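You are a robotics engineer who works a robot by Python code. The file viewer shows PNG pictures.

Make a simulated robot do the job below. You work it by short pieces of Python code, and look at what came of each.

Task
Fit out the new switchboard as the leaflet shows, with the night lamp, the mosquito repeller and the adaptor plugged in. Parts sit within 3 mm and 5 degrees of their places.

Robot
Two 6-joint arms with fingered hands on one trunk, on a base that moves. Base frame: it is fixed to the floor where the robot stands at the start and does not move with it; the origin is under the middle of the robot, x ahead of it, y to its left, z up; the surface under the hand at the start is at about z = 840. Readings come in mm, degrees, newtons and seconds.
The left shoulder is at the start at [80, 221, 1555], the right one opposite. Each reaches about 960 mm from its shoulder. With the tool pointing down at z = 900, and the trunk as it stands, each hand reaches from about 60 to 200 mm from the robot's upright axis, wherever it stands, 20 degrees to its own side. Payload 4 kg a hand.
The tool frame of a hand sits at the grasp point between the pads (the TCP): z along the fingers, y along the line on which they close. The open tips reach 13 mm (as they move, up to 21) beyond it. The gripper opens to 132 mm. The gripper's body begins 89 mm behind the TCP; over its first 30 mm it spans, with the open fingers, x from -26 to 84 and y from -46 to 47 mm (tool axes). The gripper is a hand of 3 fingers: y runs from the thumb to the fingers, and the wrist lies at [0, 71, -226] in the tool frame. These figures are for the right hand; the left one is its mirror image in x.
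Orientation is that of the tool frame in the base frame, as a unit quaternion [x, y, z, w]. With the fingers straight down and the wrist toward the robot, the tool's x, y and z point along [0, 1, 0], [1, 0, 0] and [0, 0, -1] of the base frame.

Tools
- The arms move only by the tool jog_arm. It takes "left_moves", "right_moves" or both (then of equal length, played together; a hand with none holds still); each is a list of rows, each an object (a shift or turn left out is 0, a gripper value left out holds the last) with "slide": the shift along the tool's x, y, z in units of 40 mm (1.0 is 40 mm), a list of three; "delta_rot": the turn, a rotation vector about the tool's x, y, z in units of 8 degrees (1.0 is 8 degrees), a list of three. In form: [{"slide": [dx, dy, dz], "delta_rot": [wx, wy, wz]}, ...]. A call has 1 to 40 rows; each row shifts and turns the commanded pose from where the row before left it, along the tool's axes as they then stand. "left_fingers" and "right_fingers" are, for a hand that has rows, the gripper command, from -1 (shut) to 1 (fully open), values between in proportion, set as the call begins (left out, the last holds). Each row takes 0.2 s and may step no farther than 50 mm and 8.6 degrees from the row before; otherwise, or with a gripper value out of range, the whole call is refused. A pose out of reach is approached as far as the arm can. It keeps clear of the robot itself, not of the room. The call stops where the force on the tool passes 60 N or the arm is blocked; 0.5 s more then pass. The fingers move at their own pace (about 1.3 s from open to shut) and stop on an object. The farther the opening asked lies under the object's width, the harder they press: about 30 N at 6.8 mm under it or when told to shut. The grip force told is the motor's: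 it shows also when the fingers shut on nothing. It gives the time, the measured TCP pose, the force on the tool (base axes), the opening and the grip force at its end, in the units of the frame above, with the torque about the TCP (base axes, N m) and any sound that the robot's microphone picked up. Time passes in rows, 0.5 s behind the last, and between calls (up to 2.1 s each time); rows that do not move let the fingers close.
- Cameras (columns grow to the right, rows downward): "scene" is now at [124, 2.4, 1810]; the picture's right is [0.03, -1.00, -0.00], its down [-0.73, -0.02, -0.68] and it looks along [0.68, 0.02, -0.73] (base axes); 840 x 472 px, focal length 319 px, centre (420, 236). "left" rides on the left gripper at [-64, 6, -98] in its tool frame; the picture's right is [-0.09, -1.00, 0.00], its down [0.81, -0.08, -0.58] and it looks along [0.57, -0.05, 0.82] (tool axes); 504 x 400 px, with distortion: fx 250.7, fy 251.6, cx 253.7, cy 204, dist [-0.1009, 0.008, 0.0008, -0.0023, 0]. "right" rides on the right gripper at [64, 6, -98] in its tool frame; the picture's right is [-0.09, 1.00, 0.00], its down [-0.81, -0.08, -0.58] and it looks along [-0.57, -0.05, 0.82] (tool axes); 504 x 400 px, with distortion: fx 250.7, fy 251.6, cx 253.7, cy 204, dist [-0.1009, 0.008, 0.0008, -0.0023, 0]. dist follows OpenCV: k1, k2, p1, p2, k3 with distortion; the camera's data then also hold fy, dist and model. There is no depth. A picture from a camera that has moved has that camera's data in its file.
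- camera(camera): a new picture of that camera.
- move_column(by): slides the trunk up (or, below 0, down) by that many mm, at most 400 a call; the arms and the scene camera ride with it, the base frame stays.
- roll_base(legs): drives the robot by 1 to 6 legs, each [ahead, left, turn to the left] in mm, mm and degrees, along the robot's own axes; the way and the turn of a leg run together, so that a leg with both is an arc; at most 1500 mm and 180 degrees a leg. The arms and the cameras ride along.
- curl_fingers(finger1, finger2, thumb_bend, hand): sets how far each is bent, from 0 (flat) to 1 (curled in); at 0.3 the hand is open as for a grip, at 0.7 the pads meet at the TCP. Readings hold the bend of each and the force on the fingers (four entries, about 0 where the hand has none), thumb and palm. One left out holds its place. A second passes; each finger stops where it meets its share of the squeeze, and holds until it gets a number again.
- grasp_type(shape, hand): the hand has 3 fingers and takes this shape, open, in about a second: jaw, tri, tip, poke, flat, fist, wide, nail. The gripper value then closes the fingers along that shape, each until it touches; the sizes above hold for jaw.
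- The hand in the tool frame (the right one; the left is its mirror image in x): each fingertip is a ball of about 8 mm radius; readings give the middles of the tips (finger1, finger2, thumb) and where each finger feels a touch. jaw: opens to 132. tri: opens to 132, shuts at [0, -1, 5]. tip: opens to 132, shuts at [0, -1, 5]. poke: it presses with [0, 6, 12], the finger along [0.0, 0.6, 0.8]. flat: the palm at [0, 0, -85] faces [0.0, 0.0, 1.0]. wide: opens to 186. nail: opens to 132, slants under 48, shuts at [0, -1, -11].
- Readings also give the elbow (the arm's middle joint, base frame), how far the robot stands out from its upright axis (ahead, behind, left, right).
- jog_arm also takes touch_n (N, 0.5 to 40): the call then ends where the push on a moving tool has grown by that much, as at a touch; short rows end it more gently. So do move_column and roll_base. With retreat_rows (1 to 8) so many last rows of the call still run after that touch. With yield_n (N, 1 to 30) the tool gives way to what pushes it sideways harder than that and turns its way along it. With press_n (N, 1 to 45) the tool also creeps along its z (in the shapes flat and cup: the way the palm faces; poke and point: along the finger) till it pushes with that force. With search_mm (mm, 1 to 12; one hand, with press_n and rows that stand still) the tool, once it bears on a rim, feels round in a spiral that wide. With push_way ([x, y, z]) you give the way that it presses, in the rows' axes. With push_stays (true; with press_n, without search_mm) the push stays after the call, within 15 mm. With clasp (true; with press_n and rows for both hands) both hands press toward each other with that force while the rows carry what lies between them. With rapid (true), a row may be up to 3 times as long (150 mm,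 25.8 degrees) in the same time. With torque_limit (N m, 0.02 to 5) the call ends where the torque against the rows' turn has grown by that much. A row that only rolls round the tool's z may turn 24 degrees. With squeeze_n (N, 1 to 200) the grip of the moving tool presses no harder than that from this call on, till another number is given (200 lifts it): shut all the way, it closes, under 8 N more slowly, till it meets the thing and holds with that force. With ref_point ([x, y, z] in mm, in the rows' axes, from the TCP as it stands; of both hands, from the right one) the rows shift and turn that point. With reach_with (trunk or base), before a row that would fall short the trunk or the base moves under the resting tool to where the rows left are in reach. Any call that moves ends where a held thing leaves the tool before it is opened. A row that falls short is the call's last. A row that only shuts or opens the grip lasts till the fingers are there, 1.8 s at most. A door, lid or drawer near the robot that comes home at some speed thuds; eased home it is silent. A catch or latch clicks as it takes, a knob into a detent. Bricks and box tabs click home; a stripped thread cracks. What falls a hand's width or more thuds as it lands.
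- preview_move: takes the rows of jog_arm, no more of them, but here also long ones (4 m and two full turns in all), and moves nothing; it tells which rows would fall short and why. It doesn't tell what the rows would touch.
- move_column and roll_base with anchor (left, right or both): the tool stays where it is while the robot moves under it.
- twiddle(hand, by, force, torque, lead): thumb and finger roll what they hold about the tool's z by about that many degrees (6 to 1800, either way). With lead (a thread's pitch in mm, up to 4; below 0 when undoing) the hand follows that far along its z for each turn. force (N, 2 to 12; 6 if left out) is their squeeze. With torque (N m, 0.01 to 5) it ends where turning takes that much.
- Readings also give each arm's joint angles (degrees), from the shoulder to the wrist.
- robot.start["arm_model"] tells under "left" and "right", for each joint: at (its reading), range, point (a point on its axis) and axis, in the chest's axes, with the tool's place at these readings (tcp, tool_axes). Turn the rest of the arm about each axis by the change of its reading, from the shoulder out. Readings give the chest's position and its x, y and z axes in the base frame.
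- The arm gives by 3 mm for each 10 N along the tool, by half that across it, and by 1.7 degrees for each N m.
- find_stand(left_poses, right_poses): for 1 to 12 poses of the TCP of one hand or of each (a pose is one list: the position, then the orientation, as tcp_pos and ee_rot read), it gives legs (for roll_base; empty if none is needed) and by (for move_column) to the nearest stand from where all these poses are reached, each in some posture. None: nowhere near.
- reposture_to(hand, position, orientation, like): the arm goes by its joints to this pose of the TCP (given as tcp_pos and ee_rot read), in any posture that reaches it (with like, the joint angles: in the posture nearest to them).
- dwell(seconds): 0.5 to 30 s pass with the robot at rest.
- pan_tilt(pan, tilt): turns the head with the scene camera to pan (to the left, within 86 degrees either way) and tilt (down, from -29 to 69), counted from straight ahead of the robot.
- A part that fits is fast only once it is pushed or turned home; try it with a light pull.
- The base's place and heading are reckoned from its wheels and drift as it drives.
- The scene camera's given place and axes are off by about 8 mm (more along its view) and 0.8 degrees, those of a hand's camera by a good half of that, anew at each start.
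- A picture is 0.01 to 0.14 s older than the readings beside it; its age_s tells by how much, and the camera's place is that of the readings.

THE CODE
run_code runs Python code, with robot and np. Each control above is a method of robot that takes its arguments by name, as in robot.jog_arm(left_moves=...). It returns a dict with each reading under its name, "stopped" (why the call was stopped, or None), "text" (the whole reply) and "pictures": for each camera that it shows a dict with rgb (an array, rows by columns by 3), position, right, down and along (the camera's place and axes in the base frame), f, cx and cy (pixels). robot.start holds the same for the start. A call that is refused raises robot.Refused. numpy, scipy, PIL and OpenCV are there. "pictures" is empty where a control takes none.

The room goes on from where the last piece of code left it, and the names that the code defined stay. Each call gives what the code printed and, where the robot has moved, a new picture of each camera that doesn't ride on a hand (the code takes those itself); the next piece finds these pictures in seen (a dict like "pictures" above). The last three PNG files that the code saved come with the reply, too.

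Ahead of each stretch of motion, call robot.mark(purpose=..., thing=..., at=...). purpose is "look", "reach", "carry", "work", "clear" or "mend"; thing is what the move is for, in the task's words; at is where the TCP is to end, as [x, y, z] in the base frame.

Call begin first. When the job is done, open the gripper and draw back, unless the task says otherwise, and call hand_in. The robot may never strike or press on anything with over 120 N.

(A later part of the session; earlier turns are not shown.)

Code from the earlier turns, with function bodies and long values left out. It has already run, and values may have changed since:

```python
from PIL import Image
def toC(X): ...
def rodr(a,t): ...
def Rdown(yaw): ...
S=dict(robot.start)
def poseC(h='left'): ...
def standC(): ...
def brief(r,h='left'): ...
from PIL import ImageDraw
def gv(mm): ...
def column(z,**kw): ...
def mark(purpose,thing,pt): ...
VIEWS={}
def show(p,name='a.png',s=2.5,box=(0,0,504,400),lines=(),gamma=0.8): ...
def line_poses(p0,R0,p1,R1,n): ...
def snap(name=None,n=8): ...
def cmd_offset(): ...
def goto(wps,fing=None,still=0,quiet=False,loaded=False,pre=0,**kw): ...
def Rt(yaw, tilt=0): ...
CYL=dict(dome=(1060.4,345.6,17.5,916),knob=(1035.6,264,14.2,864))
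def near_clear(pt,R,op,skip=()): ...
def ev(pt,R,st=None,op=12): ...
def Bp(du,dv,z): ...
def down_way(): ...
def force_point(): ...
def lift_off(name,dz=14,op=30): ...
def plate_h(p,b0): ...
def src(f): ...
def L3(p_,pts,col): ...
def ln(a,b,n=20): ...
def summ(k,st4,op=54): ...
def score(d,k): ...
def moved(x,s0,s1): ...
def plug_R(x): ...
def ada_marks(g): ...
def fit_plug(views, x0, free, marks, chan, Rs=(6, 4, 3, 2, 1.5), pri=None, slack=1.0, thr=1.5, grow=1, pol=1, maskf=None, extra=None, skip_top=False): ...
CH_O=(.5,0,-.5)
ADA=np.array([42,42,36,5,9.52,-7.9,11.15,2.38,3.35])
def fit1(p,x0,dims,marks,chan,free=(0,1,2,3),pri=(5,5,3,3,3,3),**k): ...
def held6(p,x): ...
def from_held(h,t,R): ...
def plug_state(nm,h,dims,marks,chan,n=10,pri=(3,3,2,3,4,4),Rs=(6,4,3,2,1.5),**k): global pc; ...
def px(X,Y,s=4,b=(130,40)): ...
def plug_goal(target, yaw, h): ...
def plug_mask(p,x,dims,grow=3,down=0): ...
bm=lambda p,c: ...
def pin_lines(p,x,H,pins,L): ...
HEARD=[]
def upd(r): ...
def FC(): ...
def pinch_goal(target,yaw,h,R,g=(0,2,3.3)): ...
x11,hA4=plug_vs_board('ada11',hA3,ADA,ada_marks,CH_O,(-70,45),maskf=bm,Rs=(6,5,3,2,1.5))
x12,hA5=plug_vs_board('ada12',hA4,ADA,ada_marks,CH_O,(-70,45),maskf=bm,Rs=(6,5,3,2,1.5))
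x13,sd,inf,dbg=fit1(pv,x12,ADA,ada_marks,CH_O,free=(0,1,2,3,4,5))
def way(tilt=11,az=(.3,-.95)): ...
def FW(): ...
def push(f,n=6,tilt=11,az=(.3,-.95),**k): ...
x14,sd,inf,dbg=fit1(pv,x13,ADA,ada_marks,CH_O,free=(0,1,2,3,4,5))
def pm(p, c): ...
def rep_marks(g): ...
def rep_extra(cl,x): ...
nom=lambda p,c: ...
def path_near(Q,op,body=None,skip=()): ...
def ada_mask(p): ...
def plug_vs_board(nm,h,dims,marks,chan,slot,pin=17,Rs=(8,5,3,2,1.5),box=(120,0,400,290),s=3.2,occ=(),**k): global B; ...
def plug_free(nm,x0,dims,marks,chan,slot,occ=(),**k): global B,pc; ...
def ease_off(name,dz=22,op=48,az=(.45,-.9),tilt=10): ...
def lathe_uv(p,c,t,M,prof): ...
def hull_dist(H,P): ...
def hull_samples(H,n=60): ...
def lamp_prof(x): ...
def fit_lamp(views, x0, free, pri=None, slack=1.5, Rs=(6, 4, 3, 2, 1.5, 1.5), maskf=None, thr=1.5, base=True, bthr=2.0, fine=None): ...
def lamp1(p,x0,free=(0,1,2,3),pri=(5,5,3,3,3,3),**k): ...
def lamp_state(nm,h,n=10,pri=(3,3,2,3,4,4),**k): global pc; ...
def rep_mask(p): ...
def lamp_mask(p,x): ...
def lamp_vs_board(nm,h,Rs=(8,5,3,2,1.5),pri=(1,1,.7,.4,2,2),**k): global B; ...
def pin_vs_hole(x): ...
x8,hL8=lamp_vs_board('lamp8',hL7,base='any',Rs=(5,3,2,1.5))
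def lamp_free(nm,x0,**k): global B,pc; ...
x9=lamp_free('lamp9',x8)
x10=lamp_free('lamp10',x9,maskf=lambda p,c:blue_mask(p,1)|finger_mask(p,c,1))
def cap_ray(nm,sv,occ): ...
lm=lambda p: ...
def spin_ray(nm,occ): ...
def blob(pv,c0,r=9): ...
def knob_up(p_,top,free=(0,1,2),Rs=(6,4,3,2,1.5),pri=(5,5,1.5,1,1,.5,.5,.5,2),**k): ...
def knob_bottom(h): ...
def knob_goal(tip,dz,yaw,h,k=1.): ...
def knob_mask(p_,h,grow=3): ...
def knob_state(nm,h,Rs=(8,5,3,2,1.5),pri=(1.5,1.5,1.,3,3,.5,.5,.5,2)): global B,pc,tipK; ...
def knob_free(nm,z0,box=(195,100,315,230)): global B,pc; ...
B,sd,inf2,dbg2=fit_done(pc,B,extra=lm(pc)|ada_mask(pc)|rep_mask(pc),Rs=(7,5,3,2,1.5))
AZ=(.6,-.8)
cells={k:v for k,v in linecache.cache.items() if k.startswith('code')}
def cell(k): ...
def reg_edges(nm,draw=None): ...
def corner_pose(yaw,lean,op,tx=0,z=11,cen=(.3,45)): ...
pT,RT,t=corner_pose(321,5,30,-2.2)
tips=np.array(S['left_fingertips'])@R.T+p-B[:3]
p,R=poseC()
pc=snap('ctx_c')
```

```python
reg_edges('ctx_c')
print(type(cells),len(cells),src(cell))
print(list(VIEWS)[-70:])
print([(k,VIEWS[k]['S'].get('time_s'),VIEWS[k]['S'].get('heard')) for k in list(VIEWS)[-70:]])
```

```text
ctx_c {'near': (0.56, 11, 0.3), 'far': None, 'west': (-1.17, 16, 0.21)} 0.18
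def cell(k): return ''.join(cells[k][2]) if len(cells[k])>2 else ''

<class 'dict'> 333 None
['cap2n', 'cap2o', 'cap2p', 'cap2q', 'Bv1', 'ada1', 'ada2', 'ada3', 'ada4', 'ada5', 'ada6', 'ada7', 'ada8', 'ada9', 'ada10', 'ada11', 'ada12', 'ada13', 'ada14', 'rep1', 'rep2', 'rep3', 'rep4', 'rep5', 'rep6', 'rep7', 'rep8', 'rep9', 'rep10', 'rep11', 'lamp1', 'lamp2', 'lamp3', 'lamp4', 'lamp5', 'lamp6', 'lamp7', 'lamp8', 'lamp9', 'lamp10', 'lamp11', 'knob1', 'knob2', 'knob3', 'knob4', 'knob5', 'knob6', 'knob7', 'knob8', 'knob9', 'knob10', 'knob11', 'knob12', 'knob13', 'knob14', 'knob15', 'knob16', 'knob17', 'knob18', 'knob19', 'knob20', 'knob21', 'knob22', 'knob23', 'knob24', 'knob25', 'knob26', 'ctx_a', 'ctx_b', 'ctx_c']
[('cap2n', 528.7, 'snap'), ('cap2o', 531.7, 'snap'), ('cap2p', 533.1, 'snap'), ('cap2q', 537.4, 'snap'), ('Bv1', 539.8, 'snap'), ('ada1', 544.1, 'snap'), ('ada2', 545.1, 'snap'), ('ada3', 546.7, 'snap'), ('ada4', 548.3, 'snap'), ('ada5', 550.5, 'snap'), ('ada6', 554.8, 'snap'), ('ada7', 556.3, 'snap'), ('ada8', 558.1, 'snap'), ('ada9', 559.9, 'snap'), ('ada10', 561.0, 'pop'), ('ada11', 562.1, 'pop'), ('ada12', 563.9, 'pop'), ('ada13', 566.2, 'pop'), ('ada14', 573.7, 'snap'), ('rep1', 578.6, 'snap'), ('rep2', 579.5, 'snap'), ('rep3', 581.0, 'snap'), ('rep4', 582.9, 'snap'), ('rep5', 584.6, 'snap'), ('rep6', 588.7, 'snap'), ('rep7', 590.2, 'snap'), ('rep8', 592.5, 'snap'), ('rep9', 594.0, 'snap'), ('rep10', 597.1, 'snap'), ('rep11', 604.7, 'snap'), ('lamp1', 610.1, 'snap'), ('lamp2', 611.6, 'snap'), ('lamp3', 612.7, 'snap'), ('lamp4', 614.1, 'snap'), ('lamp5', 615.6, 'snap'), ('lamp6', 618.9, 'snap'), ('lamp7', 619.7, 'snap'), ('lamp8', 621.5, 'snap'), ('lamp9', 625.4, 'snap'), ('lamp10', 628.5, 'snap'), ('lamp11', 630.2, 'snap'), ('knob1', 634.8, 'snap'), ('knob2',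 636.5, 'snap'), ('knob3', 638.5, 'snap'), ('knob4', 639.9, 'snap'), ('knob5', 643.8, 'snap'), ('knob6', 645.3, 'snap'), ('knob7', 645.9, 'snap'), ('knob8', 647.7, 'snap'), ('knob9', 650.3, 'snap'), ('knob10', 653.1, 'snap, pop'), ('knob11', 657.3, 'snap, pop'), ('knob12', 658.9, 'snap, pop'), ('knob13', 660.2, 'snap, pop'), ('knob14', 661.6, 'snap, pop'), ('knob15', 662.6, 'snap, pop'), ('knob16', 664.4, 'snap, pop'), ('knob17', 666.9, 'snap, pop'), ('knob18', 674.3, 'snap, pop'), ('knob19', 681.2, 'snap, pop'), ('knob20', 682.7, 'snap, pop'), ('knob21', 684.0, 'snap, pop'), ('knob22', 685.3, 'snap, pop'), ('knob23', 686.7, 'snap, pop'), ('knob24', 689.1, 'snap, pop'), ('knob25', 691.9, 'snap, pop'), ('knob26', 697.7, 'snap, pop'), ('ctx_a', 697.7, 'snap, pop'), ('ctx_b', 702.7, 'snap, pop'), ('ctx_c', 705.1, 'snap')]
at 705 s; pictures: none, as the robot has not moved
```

```python
last=None
L=sorted([(v['S'].get('time_s') or 0,k,v['S'].get('heard')) for k,v in VIEWS.items() if isinstance(v,dict) and 'S' in v])
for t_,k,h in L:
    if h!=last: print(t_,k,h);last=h
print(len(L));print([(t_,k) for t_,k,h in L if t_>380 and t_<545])
for k in cells:
    c=cell(k)
    if any(("'ada%d'"%i) in c for i in range(8,15)) and len(c)<2500 and 'ctx' not in c: print('-----',k);print(c)
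```

```text
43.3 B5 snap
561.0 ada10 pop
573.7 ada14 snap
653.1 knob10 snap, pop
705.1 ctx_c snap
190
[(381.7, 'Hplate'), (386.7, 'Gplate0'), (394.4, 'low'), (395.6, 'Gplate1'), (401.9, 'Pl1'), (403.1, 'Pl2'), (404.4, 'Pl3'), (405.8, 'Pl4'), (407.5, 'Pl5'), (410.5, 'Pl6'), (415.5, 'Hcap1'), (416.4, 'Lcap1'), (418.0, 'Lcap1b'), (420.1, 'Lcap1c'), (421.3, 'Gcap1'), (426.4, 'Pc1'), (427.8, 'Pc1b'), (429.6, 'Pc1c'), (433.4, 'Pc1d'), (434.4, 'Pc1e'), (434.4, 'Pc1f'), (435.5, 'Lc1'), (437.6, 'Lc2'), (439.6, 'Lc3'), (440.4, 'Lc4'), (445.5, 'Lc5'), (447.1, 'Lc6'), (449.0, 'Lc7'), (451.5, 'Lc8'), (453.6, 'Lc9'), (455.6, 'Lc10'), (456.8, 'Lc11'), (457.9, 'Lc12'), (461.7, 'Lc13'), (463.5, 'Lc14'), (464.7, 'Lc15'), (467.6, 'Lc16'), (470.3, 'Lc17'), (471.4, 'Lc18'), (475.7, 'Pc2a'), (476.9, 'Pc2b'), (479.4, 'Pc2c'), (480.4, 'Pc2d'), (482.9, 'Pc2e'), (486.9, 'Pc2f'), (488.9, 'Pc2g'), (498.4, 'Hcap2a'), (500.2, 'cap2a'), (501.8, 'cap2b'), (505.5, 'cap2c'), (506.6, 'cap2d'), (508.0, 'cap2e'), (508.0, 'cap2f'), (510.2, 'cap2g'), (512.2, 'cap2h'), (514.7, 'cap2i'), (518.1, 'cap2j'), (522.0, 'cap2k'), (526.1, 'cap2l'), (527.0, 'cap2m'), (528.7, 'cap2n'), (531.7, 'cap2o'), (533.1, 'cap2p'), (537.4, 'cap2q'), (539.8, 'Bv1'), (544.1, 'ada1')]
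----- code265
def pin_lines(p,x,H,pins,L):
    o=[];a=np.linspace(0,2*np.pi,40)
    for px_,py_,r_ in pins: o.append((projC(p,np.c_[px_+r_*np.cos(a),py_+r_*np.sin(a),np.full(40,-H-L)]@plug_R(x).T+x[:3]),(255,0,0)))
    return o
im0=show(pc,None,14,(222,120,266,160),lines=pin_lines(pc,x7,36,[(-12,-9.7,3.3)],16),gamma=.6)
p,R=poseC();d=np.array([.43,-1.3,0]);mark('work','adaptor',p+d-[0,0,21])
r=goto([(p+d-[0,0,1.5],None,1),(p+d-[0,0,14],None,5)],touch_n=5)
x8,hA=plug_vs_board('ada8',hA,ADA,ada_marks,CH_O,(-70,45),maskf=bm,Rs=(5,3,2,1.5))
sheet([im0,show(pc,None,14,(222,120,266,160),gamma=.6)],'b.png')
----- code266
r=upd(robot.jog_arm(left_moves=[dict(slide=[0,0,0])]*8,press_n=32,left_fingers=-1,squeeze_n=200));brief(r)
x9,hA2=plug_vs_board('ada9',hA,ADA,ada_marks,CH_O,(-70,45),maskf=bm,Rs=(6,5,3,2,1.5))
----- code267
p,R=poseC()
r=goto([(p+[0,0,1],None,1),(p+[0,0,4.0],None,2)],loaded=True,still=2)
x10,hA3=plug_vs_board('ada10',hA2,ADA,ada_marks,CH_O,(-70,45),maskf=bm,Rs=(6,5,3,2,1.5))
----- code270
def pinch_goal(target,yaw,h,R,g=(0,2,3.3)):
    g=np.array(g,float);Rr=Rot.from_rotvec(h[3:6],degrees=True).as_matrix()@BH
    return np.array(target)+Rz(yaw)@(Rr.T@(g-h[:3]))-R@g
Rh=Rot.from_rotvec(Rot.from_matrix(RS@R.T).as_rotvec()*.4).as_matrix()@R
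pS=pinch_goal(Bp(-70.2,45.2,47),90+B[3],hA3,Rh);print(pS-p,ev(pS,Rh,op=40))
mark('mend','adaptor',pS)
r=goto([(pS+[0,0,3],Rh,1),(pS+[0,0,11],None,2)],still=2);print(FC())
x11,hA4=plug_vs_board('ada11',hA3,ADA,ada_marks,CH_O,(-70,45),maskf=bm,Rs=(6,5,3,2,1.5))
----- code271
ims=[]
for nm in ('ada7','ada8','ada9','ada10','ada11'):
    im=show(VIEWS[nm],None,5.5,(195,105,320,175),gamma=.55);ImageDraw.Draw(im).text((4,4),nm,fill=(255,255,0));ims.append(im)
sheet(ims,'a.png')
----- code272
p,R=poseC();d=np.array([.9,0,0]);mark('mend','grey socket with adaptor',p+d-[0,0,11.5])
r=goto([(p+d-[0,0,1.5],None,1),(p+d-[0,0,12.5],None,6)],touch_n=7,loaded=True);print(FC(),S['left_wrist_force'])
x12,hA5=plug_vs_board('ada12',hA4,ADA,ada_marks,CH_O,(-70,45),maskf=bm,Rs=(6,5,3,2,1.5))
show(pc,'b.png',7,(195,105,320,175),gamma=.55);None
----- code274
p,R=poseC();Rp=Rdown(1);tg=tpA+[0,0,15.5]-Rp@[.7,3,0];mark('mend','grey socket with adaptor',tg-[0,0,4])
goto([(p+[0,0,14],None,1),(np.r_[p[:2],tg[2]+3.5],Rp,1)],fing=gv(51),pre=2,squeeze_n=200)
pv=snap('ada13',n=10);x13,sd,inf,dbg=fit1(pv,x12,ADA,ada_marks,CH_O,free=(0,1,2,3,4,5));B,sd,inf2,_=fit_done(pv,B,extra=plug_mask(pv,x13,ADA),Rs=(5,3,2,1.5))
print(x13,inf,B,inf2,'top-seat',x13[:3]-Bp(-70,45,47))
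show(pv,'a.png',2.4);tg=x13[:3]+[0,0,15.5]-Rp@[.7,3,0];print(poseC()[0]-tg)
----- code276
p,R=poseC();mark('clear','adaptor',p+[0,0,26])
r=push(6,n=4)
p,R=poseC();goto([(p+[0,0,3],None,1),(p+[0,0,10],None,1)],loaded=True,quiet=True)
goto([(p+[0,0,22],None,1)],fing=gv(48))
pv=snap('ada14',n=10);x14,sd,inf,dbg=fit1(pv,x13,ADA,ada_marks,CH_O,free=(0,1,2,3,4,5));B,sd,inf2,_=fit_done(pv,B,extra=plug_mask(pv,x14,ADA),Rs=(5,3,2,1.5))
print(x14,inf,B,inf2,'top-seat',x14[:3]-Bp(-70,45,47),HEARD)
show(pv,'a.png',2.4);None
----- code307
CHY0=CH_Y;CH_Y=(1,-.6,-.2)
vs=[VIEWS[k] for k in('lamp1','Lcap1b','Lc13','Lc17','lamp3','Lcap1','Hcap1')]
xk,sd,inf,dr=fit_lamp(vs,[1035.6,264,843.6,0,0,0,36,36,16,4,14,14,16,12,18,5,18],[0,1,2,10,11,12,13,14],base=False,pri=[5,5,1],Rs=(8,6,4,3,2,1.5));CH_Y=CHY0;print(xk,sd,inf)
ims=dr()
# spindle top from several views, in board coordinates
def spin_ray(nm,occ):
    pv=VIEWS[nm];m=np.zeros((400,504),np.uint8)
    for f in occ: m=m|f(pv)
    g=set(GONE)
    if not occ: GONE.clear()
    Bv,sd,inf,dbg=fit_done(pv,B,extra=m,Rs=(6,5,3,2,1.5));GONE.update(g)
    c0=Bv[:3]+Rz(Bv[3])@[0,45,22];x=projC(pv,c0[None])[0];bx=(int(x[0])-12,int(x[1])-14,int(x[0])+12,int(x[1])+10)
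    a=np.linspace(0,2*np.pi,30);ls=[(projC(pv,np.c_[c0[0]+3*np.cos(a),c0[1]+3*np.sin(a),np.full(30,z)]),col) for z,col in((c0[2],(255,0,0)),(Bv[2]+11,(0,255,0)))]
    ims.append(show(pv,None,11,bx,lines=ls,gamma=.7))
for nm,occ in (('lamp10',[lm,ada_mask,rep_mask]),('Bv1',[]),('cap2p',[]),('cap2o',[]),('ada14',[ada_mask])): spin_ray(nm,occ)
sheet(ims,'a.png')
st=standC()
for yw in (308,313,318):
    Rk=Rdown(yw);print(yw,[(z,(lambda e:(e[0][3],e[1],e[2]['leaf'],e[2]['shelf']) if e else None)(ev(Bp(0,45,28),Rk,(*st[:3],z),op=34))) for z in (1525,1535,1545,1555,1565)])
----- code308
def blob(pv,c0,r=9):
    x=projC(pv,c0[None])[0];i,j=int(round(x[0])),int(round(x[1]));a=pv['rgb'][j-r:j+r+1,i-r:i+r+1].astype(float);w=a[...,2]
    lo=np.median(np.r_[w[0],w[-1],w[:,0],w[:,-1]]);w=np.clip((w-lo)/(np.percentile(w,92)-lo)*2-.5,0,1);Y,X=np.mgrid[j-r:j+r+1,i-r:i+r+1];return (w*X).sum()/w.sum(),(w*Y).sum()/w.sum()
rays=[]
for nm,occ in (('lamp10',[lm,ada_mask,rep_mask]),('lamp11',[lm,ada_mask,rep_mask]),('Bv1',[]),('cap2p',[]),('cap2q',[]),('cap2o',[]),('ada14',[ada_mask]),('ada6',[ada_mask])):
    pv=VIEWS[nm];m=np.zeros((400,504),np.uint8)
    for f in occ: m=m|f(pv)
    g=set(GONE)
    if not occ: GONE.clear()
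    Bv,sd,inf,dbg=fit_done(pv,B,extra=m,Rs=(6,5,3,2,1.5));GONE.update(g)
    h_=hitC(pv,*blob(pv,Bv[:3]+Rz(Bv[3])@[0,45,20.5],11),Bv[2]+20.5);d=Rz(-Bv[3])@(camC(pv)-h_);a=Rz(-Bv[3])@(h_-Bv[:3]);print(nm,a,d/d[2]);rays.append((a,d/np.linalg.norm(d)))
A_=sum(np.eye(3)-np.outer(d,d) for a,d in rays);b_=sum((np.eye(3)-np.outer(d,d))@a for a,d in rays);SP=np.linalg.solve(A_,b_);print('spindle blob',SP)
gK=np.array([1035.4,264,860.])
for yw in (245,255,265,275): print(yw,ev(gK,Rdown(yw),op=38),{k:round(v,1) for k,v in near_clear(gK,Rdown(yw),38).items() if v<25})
at 705 s; pictures: none, as the robot has not moved
```

```python
ims=[]
for nm in ('ada8','ada9','ada10','ada11','ada12','ada13','ada14'):
    v=VIEWS[nm];im=show(v,None,4.2,(195,100,320,180),gamma=.55);ImageDraw.Draw(im).text((4,4),nm,fill=(255,255,0));ims.append(im)
    print(nm,v['S']['time_s'],toC(np.array(v['S']['left_tcp_pos'])).round(1),v['S']['left_wrist_force'],v['S']['left_opening'],v['S']['left_grip_force'])
W_,H_=ims[0].size;o=Image.new('RGB',(W_*3,H_*3))
for i,im in enumerate(ims): o.paste(im,((i%3)*W_,(i//3)*H_))
o.save('a.png')
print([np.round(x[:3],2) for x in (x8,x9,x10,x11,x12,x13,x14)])
print(cell('code275'))
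```

```text
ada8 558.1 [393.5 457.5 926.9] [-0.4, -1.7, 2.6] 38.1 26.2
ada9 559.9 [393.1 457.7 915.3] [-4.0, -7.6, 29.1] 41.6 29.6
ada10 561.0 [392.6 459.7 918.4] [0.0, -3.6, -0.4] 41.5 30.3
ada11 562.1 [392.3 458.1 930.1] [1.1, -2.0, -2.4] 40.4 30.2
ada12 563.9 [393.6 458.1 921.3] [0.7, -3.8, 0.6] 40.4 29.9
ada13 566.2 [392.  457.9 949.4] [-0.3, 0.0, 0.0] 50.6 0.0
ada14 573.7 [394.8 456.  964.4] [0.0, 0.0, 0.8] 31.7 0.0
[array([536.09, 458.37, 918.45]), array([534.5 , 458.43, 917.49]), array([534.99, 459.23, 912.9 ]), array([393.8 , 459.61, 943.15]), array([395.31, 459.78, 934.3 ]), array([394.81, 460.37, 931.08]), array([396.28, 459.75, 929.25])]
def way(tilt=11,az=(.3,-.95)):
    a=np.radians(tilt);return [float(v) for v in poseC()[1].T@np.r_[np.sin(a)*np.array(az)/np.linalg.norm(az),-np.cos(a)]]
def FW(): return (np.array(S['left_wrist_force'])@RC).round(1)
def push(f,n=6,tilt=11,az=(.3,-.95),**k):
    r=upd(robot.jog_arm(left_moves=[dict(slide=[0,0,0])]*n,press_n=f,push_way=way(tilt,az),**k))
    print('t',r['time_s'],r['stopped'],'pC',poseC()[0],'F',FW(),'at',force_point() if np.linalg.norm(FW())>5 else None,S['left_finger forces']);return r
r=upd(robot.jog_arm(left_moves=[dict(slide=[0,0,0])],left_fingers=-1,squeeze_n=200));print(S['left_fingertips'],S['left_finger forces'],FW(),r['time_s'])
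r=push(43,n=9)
at 705 s; pictures: a.png
```

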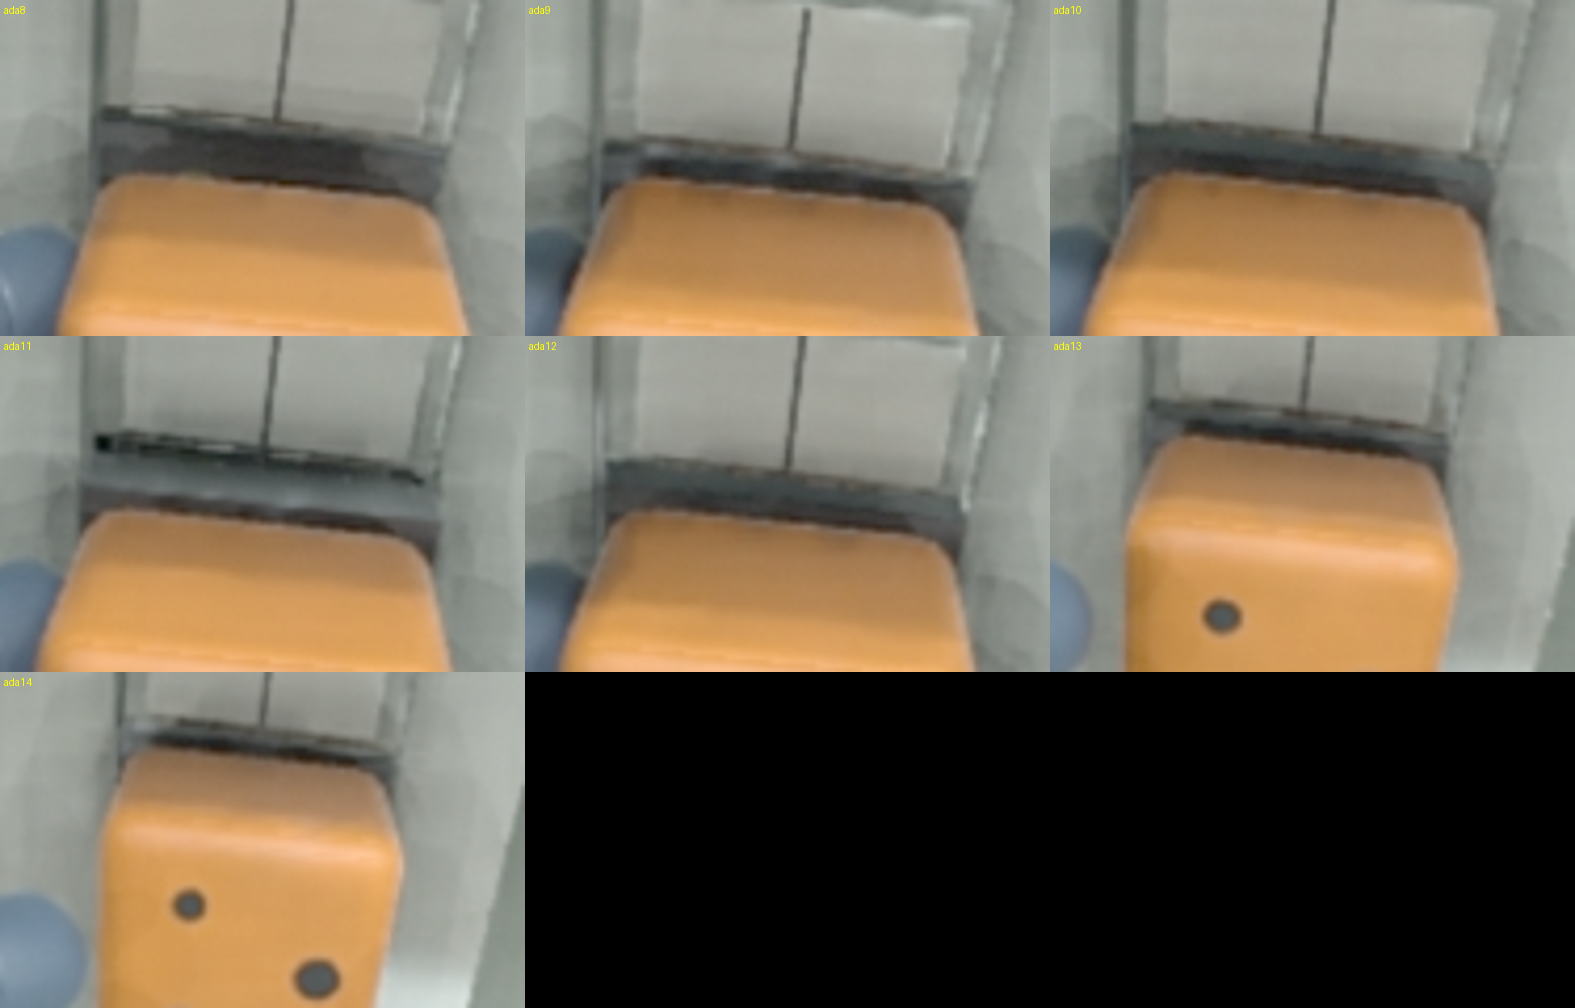

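```python
top=knob_free('ctx_d',30.5)
p,R=poseC();tp=np.array(S['left_fingertips'])@R.T+p;mid=(tp[0]+tp[2])/2;kc=Bp(.3,45,0)
print('mid-knob',mid-kc,'cmd off',cmd_offset(),FW())
```

```text
board [465.92 414.34 883.96   0.12] {'n': 95, 'N': 186, 'mad': 0.2, 'inl': 0.91} 
top [ 0.03  0.4  30.08] {'n': 97, 'N': 98, 'mad': 0.17, 'inl': 0.91} if centred on the spindle [-0.17  0.14 30.52] in tool [-4.79  0.73 -1.79]
mid-knob [-1.18  0.55 24.02] cmd off [ 0.97 -1.73 -1.55] [-1.2 -0.6  2.1]
at 705 s; pictures: scene, a.png
```

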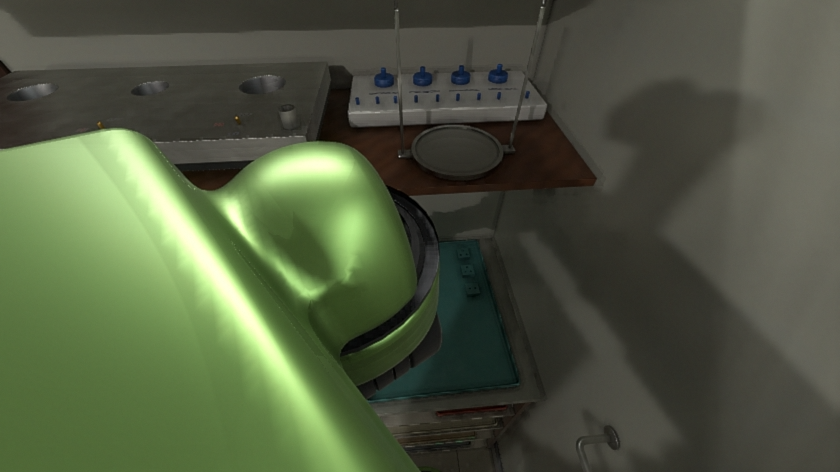

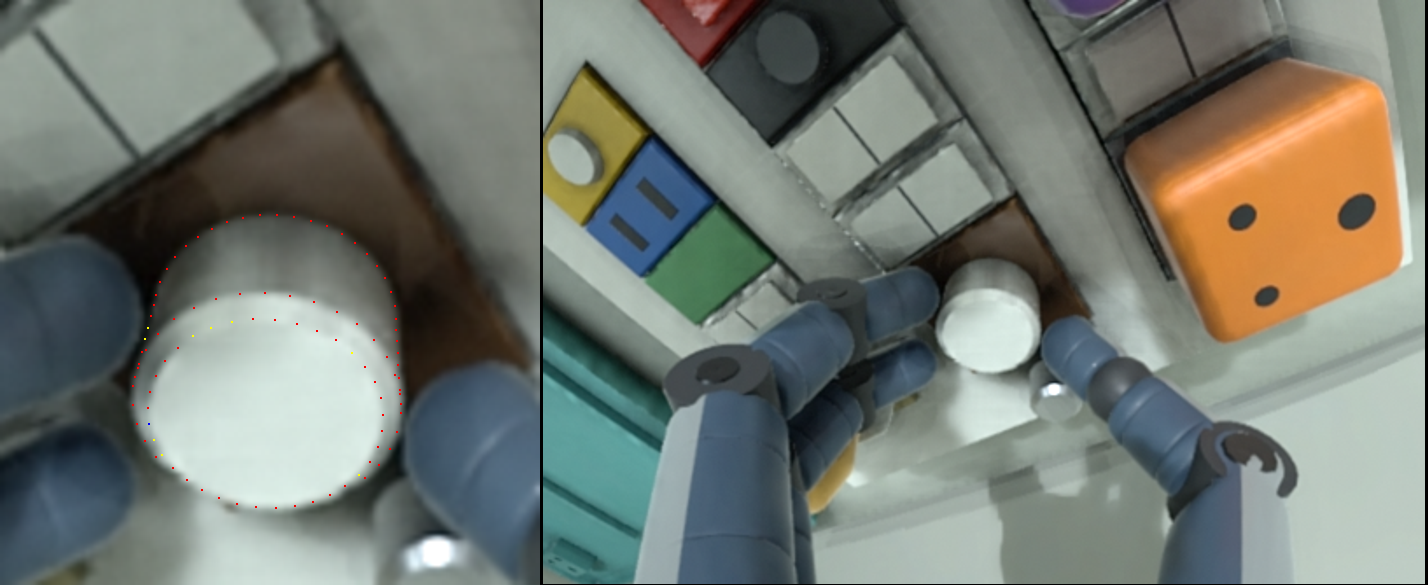

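```python
p,R=poseC();mark('work','knob and regulator',p+[0,0,4.5])
goto([(p+[.4,-.2,2.5],None,1)],fing=None,quiet=True)
r=upd(robot.jog_arm(left_moves=[dict(slide=[0,0,0])]*4,left_fingers=gv(23.5),squeeze_n=6));brief(r);print(FC(),S['left_finger forces'],S['left_fingertips'],S.get('left_touch'))
F0=FC()
if np.linalg.norm(F0[:2])<3.5 and r['left_grip_force']>2:
    p,R=poseC()
    r=goto([(p+[0,0,2.6],None,6)],loaded=True,touch_n=2.5,still=0);print(FW(),S['left_finger forces'],S['left_fingertips'],poseC()[0]-p)
top=knob_free('ctx_e',30.5);reg_edges('ctx_e')
```

```text
t 707.0 stop None pC [470.76 460.26 912.8 ] q [95.3, 37.4, 0.0, 37.0, -17.1, -39.0, -144.4] F [-0.5, 0.9, -0.6] T [0.0, -0.04, -0.01] open 24.2 grip 0.0 stand [ 777.45 -342.2    21.99 1545.5 ]
[-0.4  0.3 -0. ] [0.1, 0.0, 0.0, 0.0, 0.9, 0.1] [[-12.3, 20.2, 5.0], [12.2, 19.8, 4.9], [0.1, -22.4, 4.4]] [None, None, [-1.7, -13.8, 4.5]]
board [465.17 414.6  883.27   0.21] {'n': 97, 'N': 186, 'mad': 0.18, 'inl': 0.91} 
top [ 0.04  0.34 30.17] {'n': 93, 'N': 98, 'mad': 0.16, 'inl': 0.92} if centred on the spindle [-0.14  0.1  30.56] in tool [-4.5  -1.08 -0.4 ]
ctx_e {'near': (0.6, 14, 0.31), 'far': None, 'west': (-1.14, 14, 0.2)} 0.18
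at 707 s; pictures: scene, a.png
```

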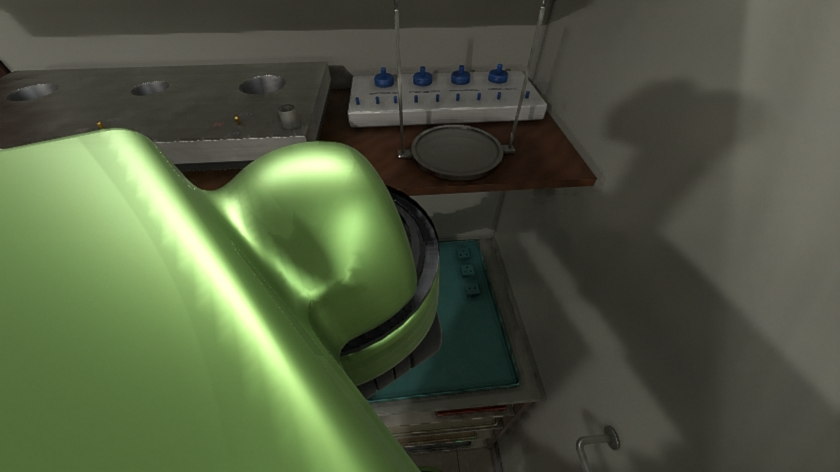

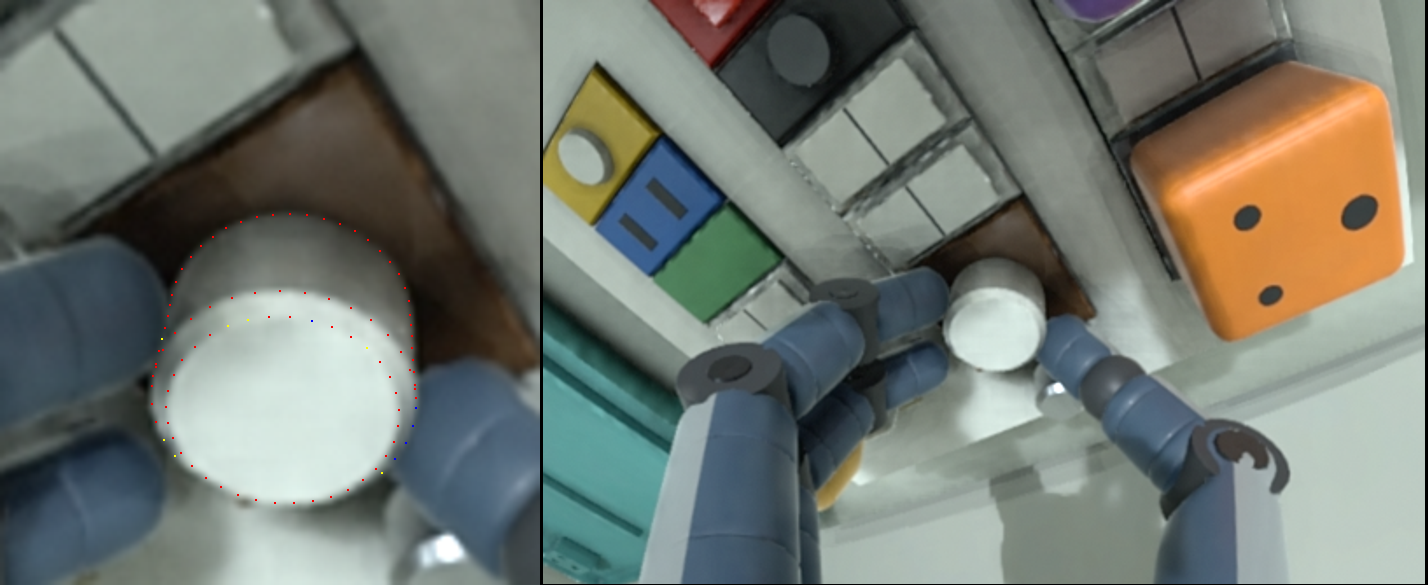

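```python
r=upd(robot.jog_arm(left_moves=[dict(slide=[0,0,0])]*4,left_fingers=gv(19),squeeze_n=6));brief(r);print(FC(),S['left_finger forces'],S['left_fingertips'],S.get('left_touch'))
F0=FC();ff=S['left_finger forces']
if np.linalg.norm(F0[:2])<3.5 and ff[0]>1.5 and ff[4]>1.5:
    p,R=poseC()
    r=goto([(p+[0,0,2.6],None,6)],loaded=True,touch_n=2.5,still=0);print(FW(),S['left_finger forces'],S['left_fingertips'],poseC()[0]-p)
top=knob_free('ctx_f',30.5);reg_edges('ctx_f')
```

```text
t 708.0 stop None pC [470.6  461.47 913.5 ] q [95.3, 37.6, 0.0, 36.6, -17.2, -38.8, -144.4] F [-0.8, 1.1, 0.6] T [0.01, -0.02, -0.03] open 23.2 grip 3.4 stand [ 777.45 -342.2    21.99 1545.5 ]
[-0.7  1.1  0.1] [1.2, 0.1, 0.0, 0.0, 2.3, 0.0] [[-12.3, 20.2, 5.0], [12.0, 17.2, 4.1], [-0.6, -20.0, 4.5]] [[-9.5, 13.3, 4.8], None, [-1.9, -13.4, 4.3]]
board [464.93 414.53 885.15   0.15] {'n': 101, 'N': 186, 'mad': 0.18, 'inl': 0.89} 
top [ 0.31  0.35 29.69] {'n': 89, 'N': 98, 'mad': 0.18, 'inl': 0.92} if centred on the spindle [ 0.02 -0.02 30.3 ] in tool [-4.5  -0.47 -0.49]
ctx_f {'near': (0.25, 12, 0.3), 'far': None, 'west': (-1.12, 15, 0.2)} 0.19
at 708 s; pictures: scene, a.png
```

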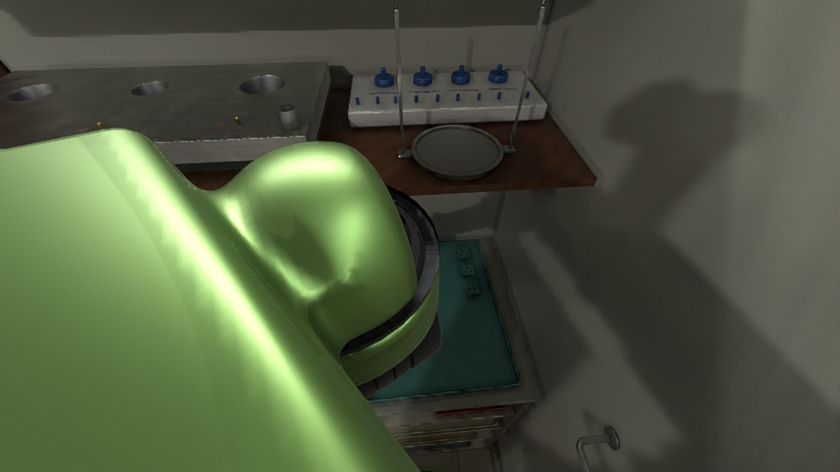

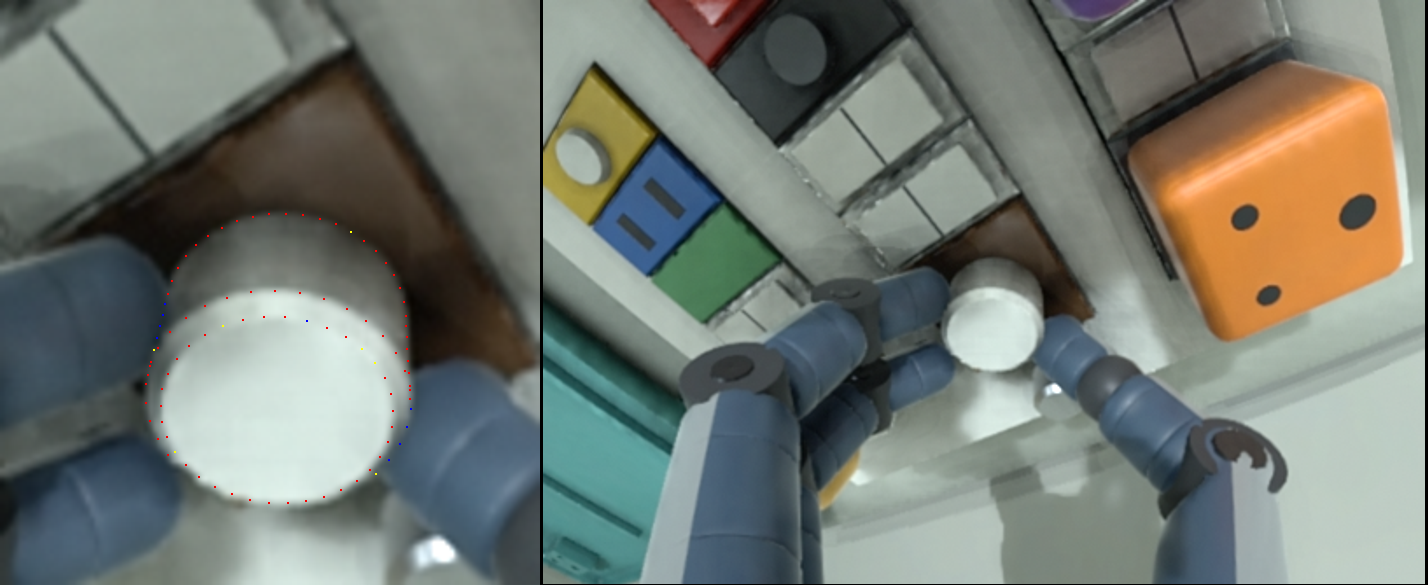

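```python
p,R=poseC();mark('work','knob and regulator',p+[0,0,3.5])
r=goto([(p+[0,0,3.5],None,7)],loaded=True,touch_n=3,pre=3,fing=gv(15),squeeze_n=8);print(FW(),S['left_finger forces'],S['left_fingertips'],S.get('left_touch'),poseC()[0]-p)
top=knob_free('ctx_g',30.5);reg_edges('ctx_g')
```

```text
cmd offset [ 1.52 -0.7  -0.47]
t 710.3 stop stopped in row 9 (left hand): the force on the tool changed by as much as was asked; the commanded pose now lies on the row's line, as far along as the tool got pC [469.81 463.05 913.9 ] q [95.4, 37.8, 0.0, 36.4, -17.1, -38.8, -144.5] F [-0.1, 0.2, -1.9] T [-0.02, 0.0, 0.01] open 20.9 grip 7.7 stand [ 777.45 -342.2    21.99 1545.5 ]
  >> stopped in row 9 (left hand): the force on the tool changed by as much as was asked; the commanded pose now lies on the row's line, as far along as the tool got
[-0.2  0.1 -1.9] [4.5, 0.5, 0.0, 0.1, 4.8, 0.0] [[-12.5, 20.3, 6.0], [12.2, 14.0, 4.1], [-0.4, -18.8, 4.4]] [[-9.0, 14.4, 4.7], [6.2, 8.2, 2.9], [-1.2, -12.2, 3.9]] [ 1.16 -0.05 -0.87]
board [466.79 413.37 883.06   0.16] {'n': 98, 'N': 186, 'mad': 0.2, 'inl': 0.92} 
top [ 0.18  0.41 29.71] {'n': 82, 'N': 98, 'mad': 0.17, 'inl': 0.95} if centred on the spindle [-0.09  0.07 30.29] in tool [-4.75  0.97  0.85]
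ctx_g {'near': (0.25, 13, 0.29), 'far': None, 'west': (-1.11, 16, 0.21)} 0.2
at 710 s; pictures: scene, a.png
```

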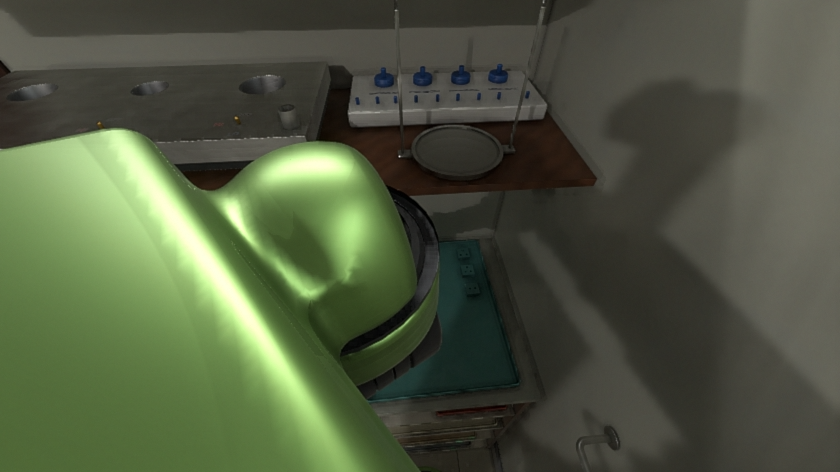

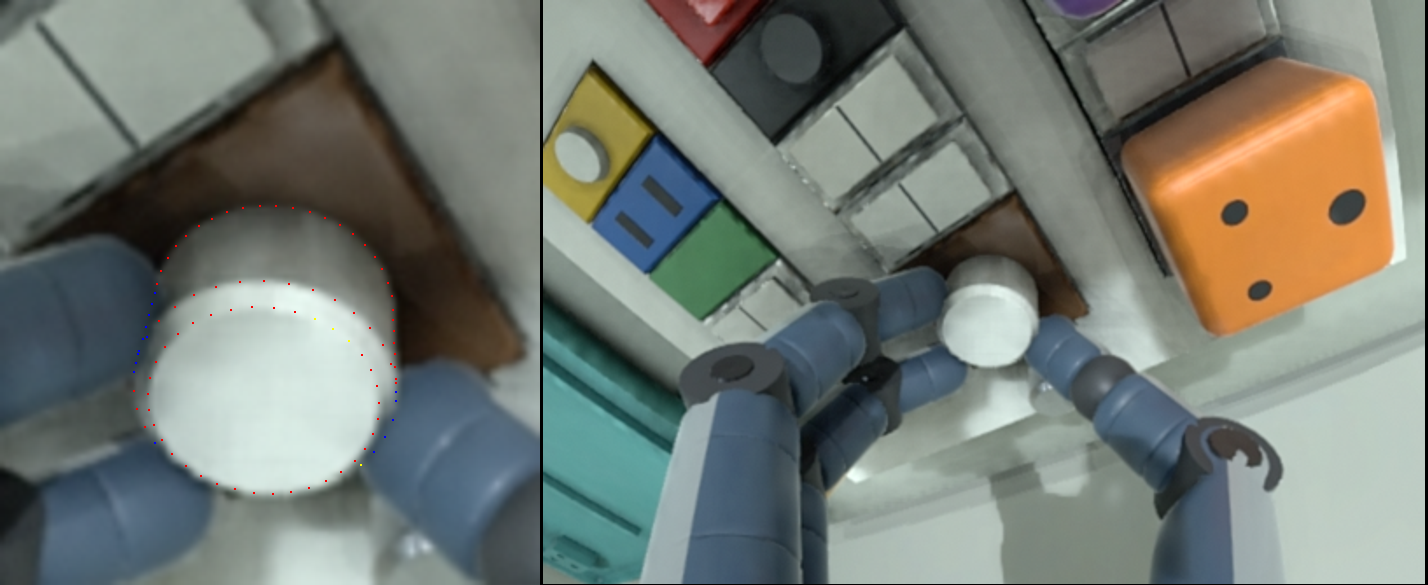

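```python
print(ADA);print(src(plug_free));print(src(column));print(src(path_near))
B=np.array([465.3,414.3,883.7,.13])
st=standC();print(st)
CYL['knob']=(B[0]+.3,B[1]+45,14,B[2]+30.6);CYL['shade']=(B[0]+70,B[1]+45,17,B[2]+59.5)
for yaw in (315,):
  for lean in (0,-5,5):
    R=Rt(yaw,lean);p=Bp(-70,45,38)-R@[0,3.5,4.7]
    print(yaw,lean,{k:round(v,1) for k,v in near_clear(p,R,58,skip=('spin',)).items() if v<25})
    for z in (1545,1530,1515,1500,1480,1460):
        print('   ',z,ev(p,R,(*st[:3],z),op=58),ev(p+[0,0,28],R,(*st[:3],z),op=58))
R=Rdown(360);p=Bp(-70,45,38)-R@[0,0,4.7]
for z in (1500,1480,1460,1450): print('  0 ',z,ev(p,R,(*st[:3],z),op=52))
```

```text
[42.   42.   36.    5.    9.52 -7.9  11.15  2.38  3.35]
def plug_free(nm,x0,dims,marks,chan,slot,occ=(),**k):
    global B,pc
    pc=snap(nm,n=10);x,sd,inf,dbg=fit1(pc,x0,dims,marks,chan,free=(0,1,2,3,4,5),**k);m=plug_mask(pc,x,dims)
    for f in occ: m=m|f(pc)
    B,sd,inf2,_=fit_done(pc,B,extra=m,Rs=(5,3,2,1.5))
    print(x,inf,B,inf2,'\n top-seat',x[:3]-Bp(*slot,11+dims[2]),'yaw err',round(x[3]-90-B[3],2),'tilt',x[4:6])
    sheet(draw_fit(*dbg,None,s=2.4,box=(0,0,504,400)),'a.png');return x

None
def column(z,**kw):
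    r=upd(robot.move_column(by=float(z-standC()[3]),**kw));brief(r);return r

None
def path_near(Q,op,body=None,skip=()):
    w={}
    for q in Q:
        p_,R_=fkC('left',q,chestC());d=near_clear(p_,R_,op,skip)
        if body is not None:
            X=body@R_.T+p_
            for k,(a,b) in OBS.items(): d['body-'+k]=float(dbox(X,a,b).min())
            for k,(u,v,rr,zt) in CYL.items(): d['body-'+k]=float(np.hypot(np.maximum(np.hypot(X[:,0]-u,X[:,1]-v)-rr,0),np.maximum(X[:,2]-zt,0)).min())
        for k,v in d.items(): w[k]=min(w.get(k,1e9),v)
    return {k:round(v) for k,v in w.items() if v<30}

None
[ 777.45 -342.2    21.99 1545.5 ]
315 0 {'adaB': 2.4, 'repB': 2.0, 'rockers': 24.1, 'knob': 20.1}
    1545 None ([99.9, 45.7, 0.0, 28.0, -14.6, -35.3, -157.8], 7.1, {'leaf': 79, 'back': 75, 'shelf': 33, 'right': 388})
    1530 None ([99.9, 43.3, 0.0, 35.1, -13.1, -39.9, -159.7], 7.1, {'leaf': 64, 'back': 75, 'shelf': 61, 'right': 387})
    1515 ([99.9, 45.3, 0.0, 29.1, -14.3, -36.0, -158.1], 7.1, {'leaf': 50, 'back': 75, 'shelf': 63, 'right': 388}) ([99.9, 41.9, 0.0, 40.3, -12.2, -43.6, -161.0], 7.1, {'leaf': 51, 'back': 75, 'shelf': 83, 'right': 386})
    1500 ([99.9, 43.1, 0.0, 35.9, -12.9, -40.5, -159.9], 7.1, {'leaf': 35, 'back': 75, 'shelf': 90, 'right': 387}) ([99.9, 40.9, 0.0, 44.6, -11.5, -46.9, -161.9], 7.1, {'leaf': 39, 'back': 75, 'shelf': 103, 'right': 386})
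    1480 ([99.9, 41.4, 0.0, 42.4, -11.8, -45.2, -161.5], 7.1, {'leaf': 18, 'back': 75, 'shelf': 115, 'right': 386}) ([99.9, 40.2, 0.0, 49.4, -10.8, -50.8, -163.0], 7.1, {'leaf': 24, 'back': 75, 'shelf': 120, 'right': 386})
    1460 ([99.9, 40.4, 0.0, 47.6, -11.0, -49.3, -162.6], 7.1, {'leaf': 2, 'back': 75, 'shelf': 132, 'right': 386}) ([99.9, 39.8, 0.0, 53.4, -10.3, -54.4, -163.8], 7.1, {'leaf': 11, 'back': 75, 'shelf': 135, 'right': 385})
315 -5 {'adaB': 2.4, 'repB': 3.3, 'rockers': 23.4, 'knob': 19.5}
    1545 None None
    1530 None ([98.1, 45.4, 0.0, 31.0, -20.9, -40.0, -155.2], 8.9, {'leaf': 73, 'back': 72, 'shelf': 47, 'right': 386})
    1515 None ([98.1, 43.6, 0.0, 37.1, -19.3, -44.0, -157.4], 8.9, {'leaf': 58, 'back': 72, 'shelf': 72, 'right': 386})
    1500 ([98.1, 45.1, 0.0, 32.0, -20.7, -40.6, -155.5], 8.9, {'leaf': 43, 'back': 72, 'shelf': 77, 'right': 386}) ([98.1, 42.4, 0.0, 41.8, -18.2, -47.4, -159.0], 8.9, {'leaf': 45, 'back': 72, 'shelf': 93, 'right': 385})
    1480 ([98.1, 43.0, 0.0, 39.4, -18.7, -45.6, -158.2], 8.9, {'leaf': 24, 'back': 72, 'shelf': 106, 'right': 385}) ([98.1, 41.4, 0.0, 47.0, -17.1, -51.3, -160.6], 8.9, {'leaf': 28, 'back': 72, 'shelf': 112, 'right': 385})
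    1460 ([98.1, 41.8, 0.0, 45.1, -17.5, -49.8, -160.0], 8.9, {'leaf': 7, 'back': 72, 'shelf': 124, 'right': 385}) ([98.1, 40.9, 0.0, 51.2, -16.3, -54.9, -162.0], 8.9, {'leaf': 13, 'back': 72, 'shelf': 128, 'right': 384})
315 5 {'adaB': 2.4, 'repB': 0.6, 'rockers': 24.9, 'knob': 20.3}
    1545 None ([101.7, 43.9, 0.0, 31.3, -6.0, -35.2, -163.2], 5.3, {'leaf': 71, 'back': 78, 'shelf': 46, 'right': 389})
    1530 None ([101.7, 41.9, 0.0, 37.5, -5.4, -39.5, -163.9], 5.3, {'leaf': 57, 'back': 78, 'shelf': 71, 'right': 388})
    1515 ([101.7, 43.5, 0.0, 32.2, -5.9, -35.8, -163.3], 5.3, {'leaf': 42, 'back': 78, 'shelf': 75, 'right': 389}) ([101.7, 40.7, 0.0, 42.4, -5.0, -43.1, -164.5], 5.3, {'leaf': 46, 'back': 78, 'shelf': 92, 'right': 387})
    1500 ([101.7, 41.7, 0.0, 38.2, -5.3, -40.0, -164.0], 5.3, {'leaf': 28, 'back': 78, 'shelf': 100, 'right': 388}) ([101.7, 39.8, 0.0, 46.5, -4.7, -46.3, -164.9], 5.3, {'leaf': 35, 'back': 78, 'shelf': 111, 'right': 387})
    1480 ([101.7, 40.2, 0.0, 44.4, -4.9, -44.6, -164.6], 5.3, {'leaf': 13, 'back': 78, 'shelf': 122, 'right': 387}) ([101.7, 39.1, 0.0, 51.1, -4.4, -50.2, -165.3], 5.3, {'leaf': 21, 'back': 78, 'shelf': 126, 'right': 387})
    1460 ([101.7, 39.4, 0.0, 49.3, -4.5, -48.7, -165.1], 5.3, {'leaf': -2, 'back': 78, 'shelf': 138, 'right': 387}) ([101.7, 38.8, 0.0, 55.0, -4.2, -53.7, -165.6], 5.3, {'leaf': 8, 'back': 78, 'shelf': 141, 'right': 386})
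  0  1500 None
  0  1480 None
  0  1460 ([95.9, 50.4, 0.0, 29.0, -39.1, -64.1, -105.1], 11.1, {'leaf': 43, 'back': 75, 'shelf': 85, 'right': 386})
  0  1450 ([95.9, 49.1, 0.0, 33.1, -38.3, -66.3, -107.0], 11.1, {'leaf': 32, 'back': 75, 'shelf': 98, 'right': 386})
at 710 s; pictures: none, as the robot has not moved
```

```python
RA=Rdown(316);pA=Bp(-70,45,41)-RA@[0,3.3,4.7];pre=pA+[0,0,26]
print({k:round(v,1) for k,v in near_clear(pA,RA,56,skip=('spin',)).items() if v<25},ev(pre,RA,op=56))
p,R=poseC();up=np.r_[p[:2],pre[2]-6]
w={}
for (a,Ra),(b,Rb),op in(((p,R),(up,R),31),((up,R),(pre,RA),56)):
    for pp,RR in line_poses(a,Ra,b,Rb,8):
        for k,v in near_clear(pp,RR,op,skip=('spin',)).items(): w[(k,op)]=min(w.get((k,op),1e9),round(v,1))
        e=ev(pp,RR,op=op);w[('shelf',op)]=min(w.get(('shelf',op),1e9),e[2]['shelf'] if e else -1)
print({k:v for k,v in w.items() if v<40},up,pre)
```

```text
{'adaB': 1.6, 'repB': 3.9, 'knob': 20.8} ([99.8, 45.6, 0.0, 28.2, -15.7, -35.7, -156.1], 7.2, {'leaf': 80, 'back': 76, 'shelf': 33, 'right': 388})
{('adaB', 31): 10.9, ('lampB', 31): 12.6, ('rockers', 31): 7.3, ('capF', 31): 9.2, ('shade', 31): 3.9, ('knob', 31): 1.5, ('adaB', 56): 8.4, ('repB', 56): 16.8, ('lampB', 56): 33.5, ('rockers', 56): 38.9, ('capF', 56): 37.7, ('shade', 56): 16.1, ('knob', 56): 25.8, ('shelf', 56): 33} [469.28 463.04 949.4 ] [392.82 461.43 955.4 ]
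at 710 s; pictures: none, as the robot has not moved
```

```python
mark('clear','knob',up)
goto([(p+[0,0,14],None,2)],fing=gv(31),pre=3,squeeze_n=200,quiet=True)
mark('reach','adaptor',pA)
goto([(up,None,1)],quiet=True)
goto([(pre,RA,4)],fing=gv(56))
xa=plug_free('ctx_h',np.r_[Bp(-70,45,47),x14[3:]],ADA,ada_marks,CH_O,(-70,45),occ=(lm,rep_mask))
p,R=poseC();print('adaptor top in tool',R.T@(xa[:3]-p),HEARD[-2:])
```

```text
t 714.4 stop None pC [392.64 462.07 954.9 ] q [100.3, 44.8, 0.0, 30.3, -14.6, -36.7, -157.7] F [0.1, -0.1, -0.6] T [-0.01, 0.0, -0.04] open 56.3 grip 0.1 stand [ 777.45 -342.2    21.99 1546.6 ]
[397.45 458.75 930.56  90.06  -0.77   0.88] {'n': 125, 'N': 126, 'mad': 0.13, 'inl': 1.0} [467.09 413.03 883.45   0.06] {'n': 124, 'N': 170, 'mad': 0.27, 'inl': 0.88} 
 top-seat [0.41 0.81 0.11] yaw err -0.01 tilt [-0.77  0.88]
adaptor top in tool [ 0.61  5.47 24.26] [(653.1, 'heard: snap, pop'), (705.1, 'heard: snap')]
at 714 s; pictures: scene, a.png
```

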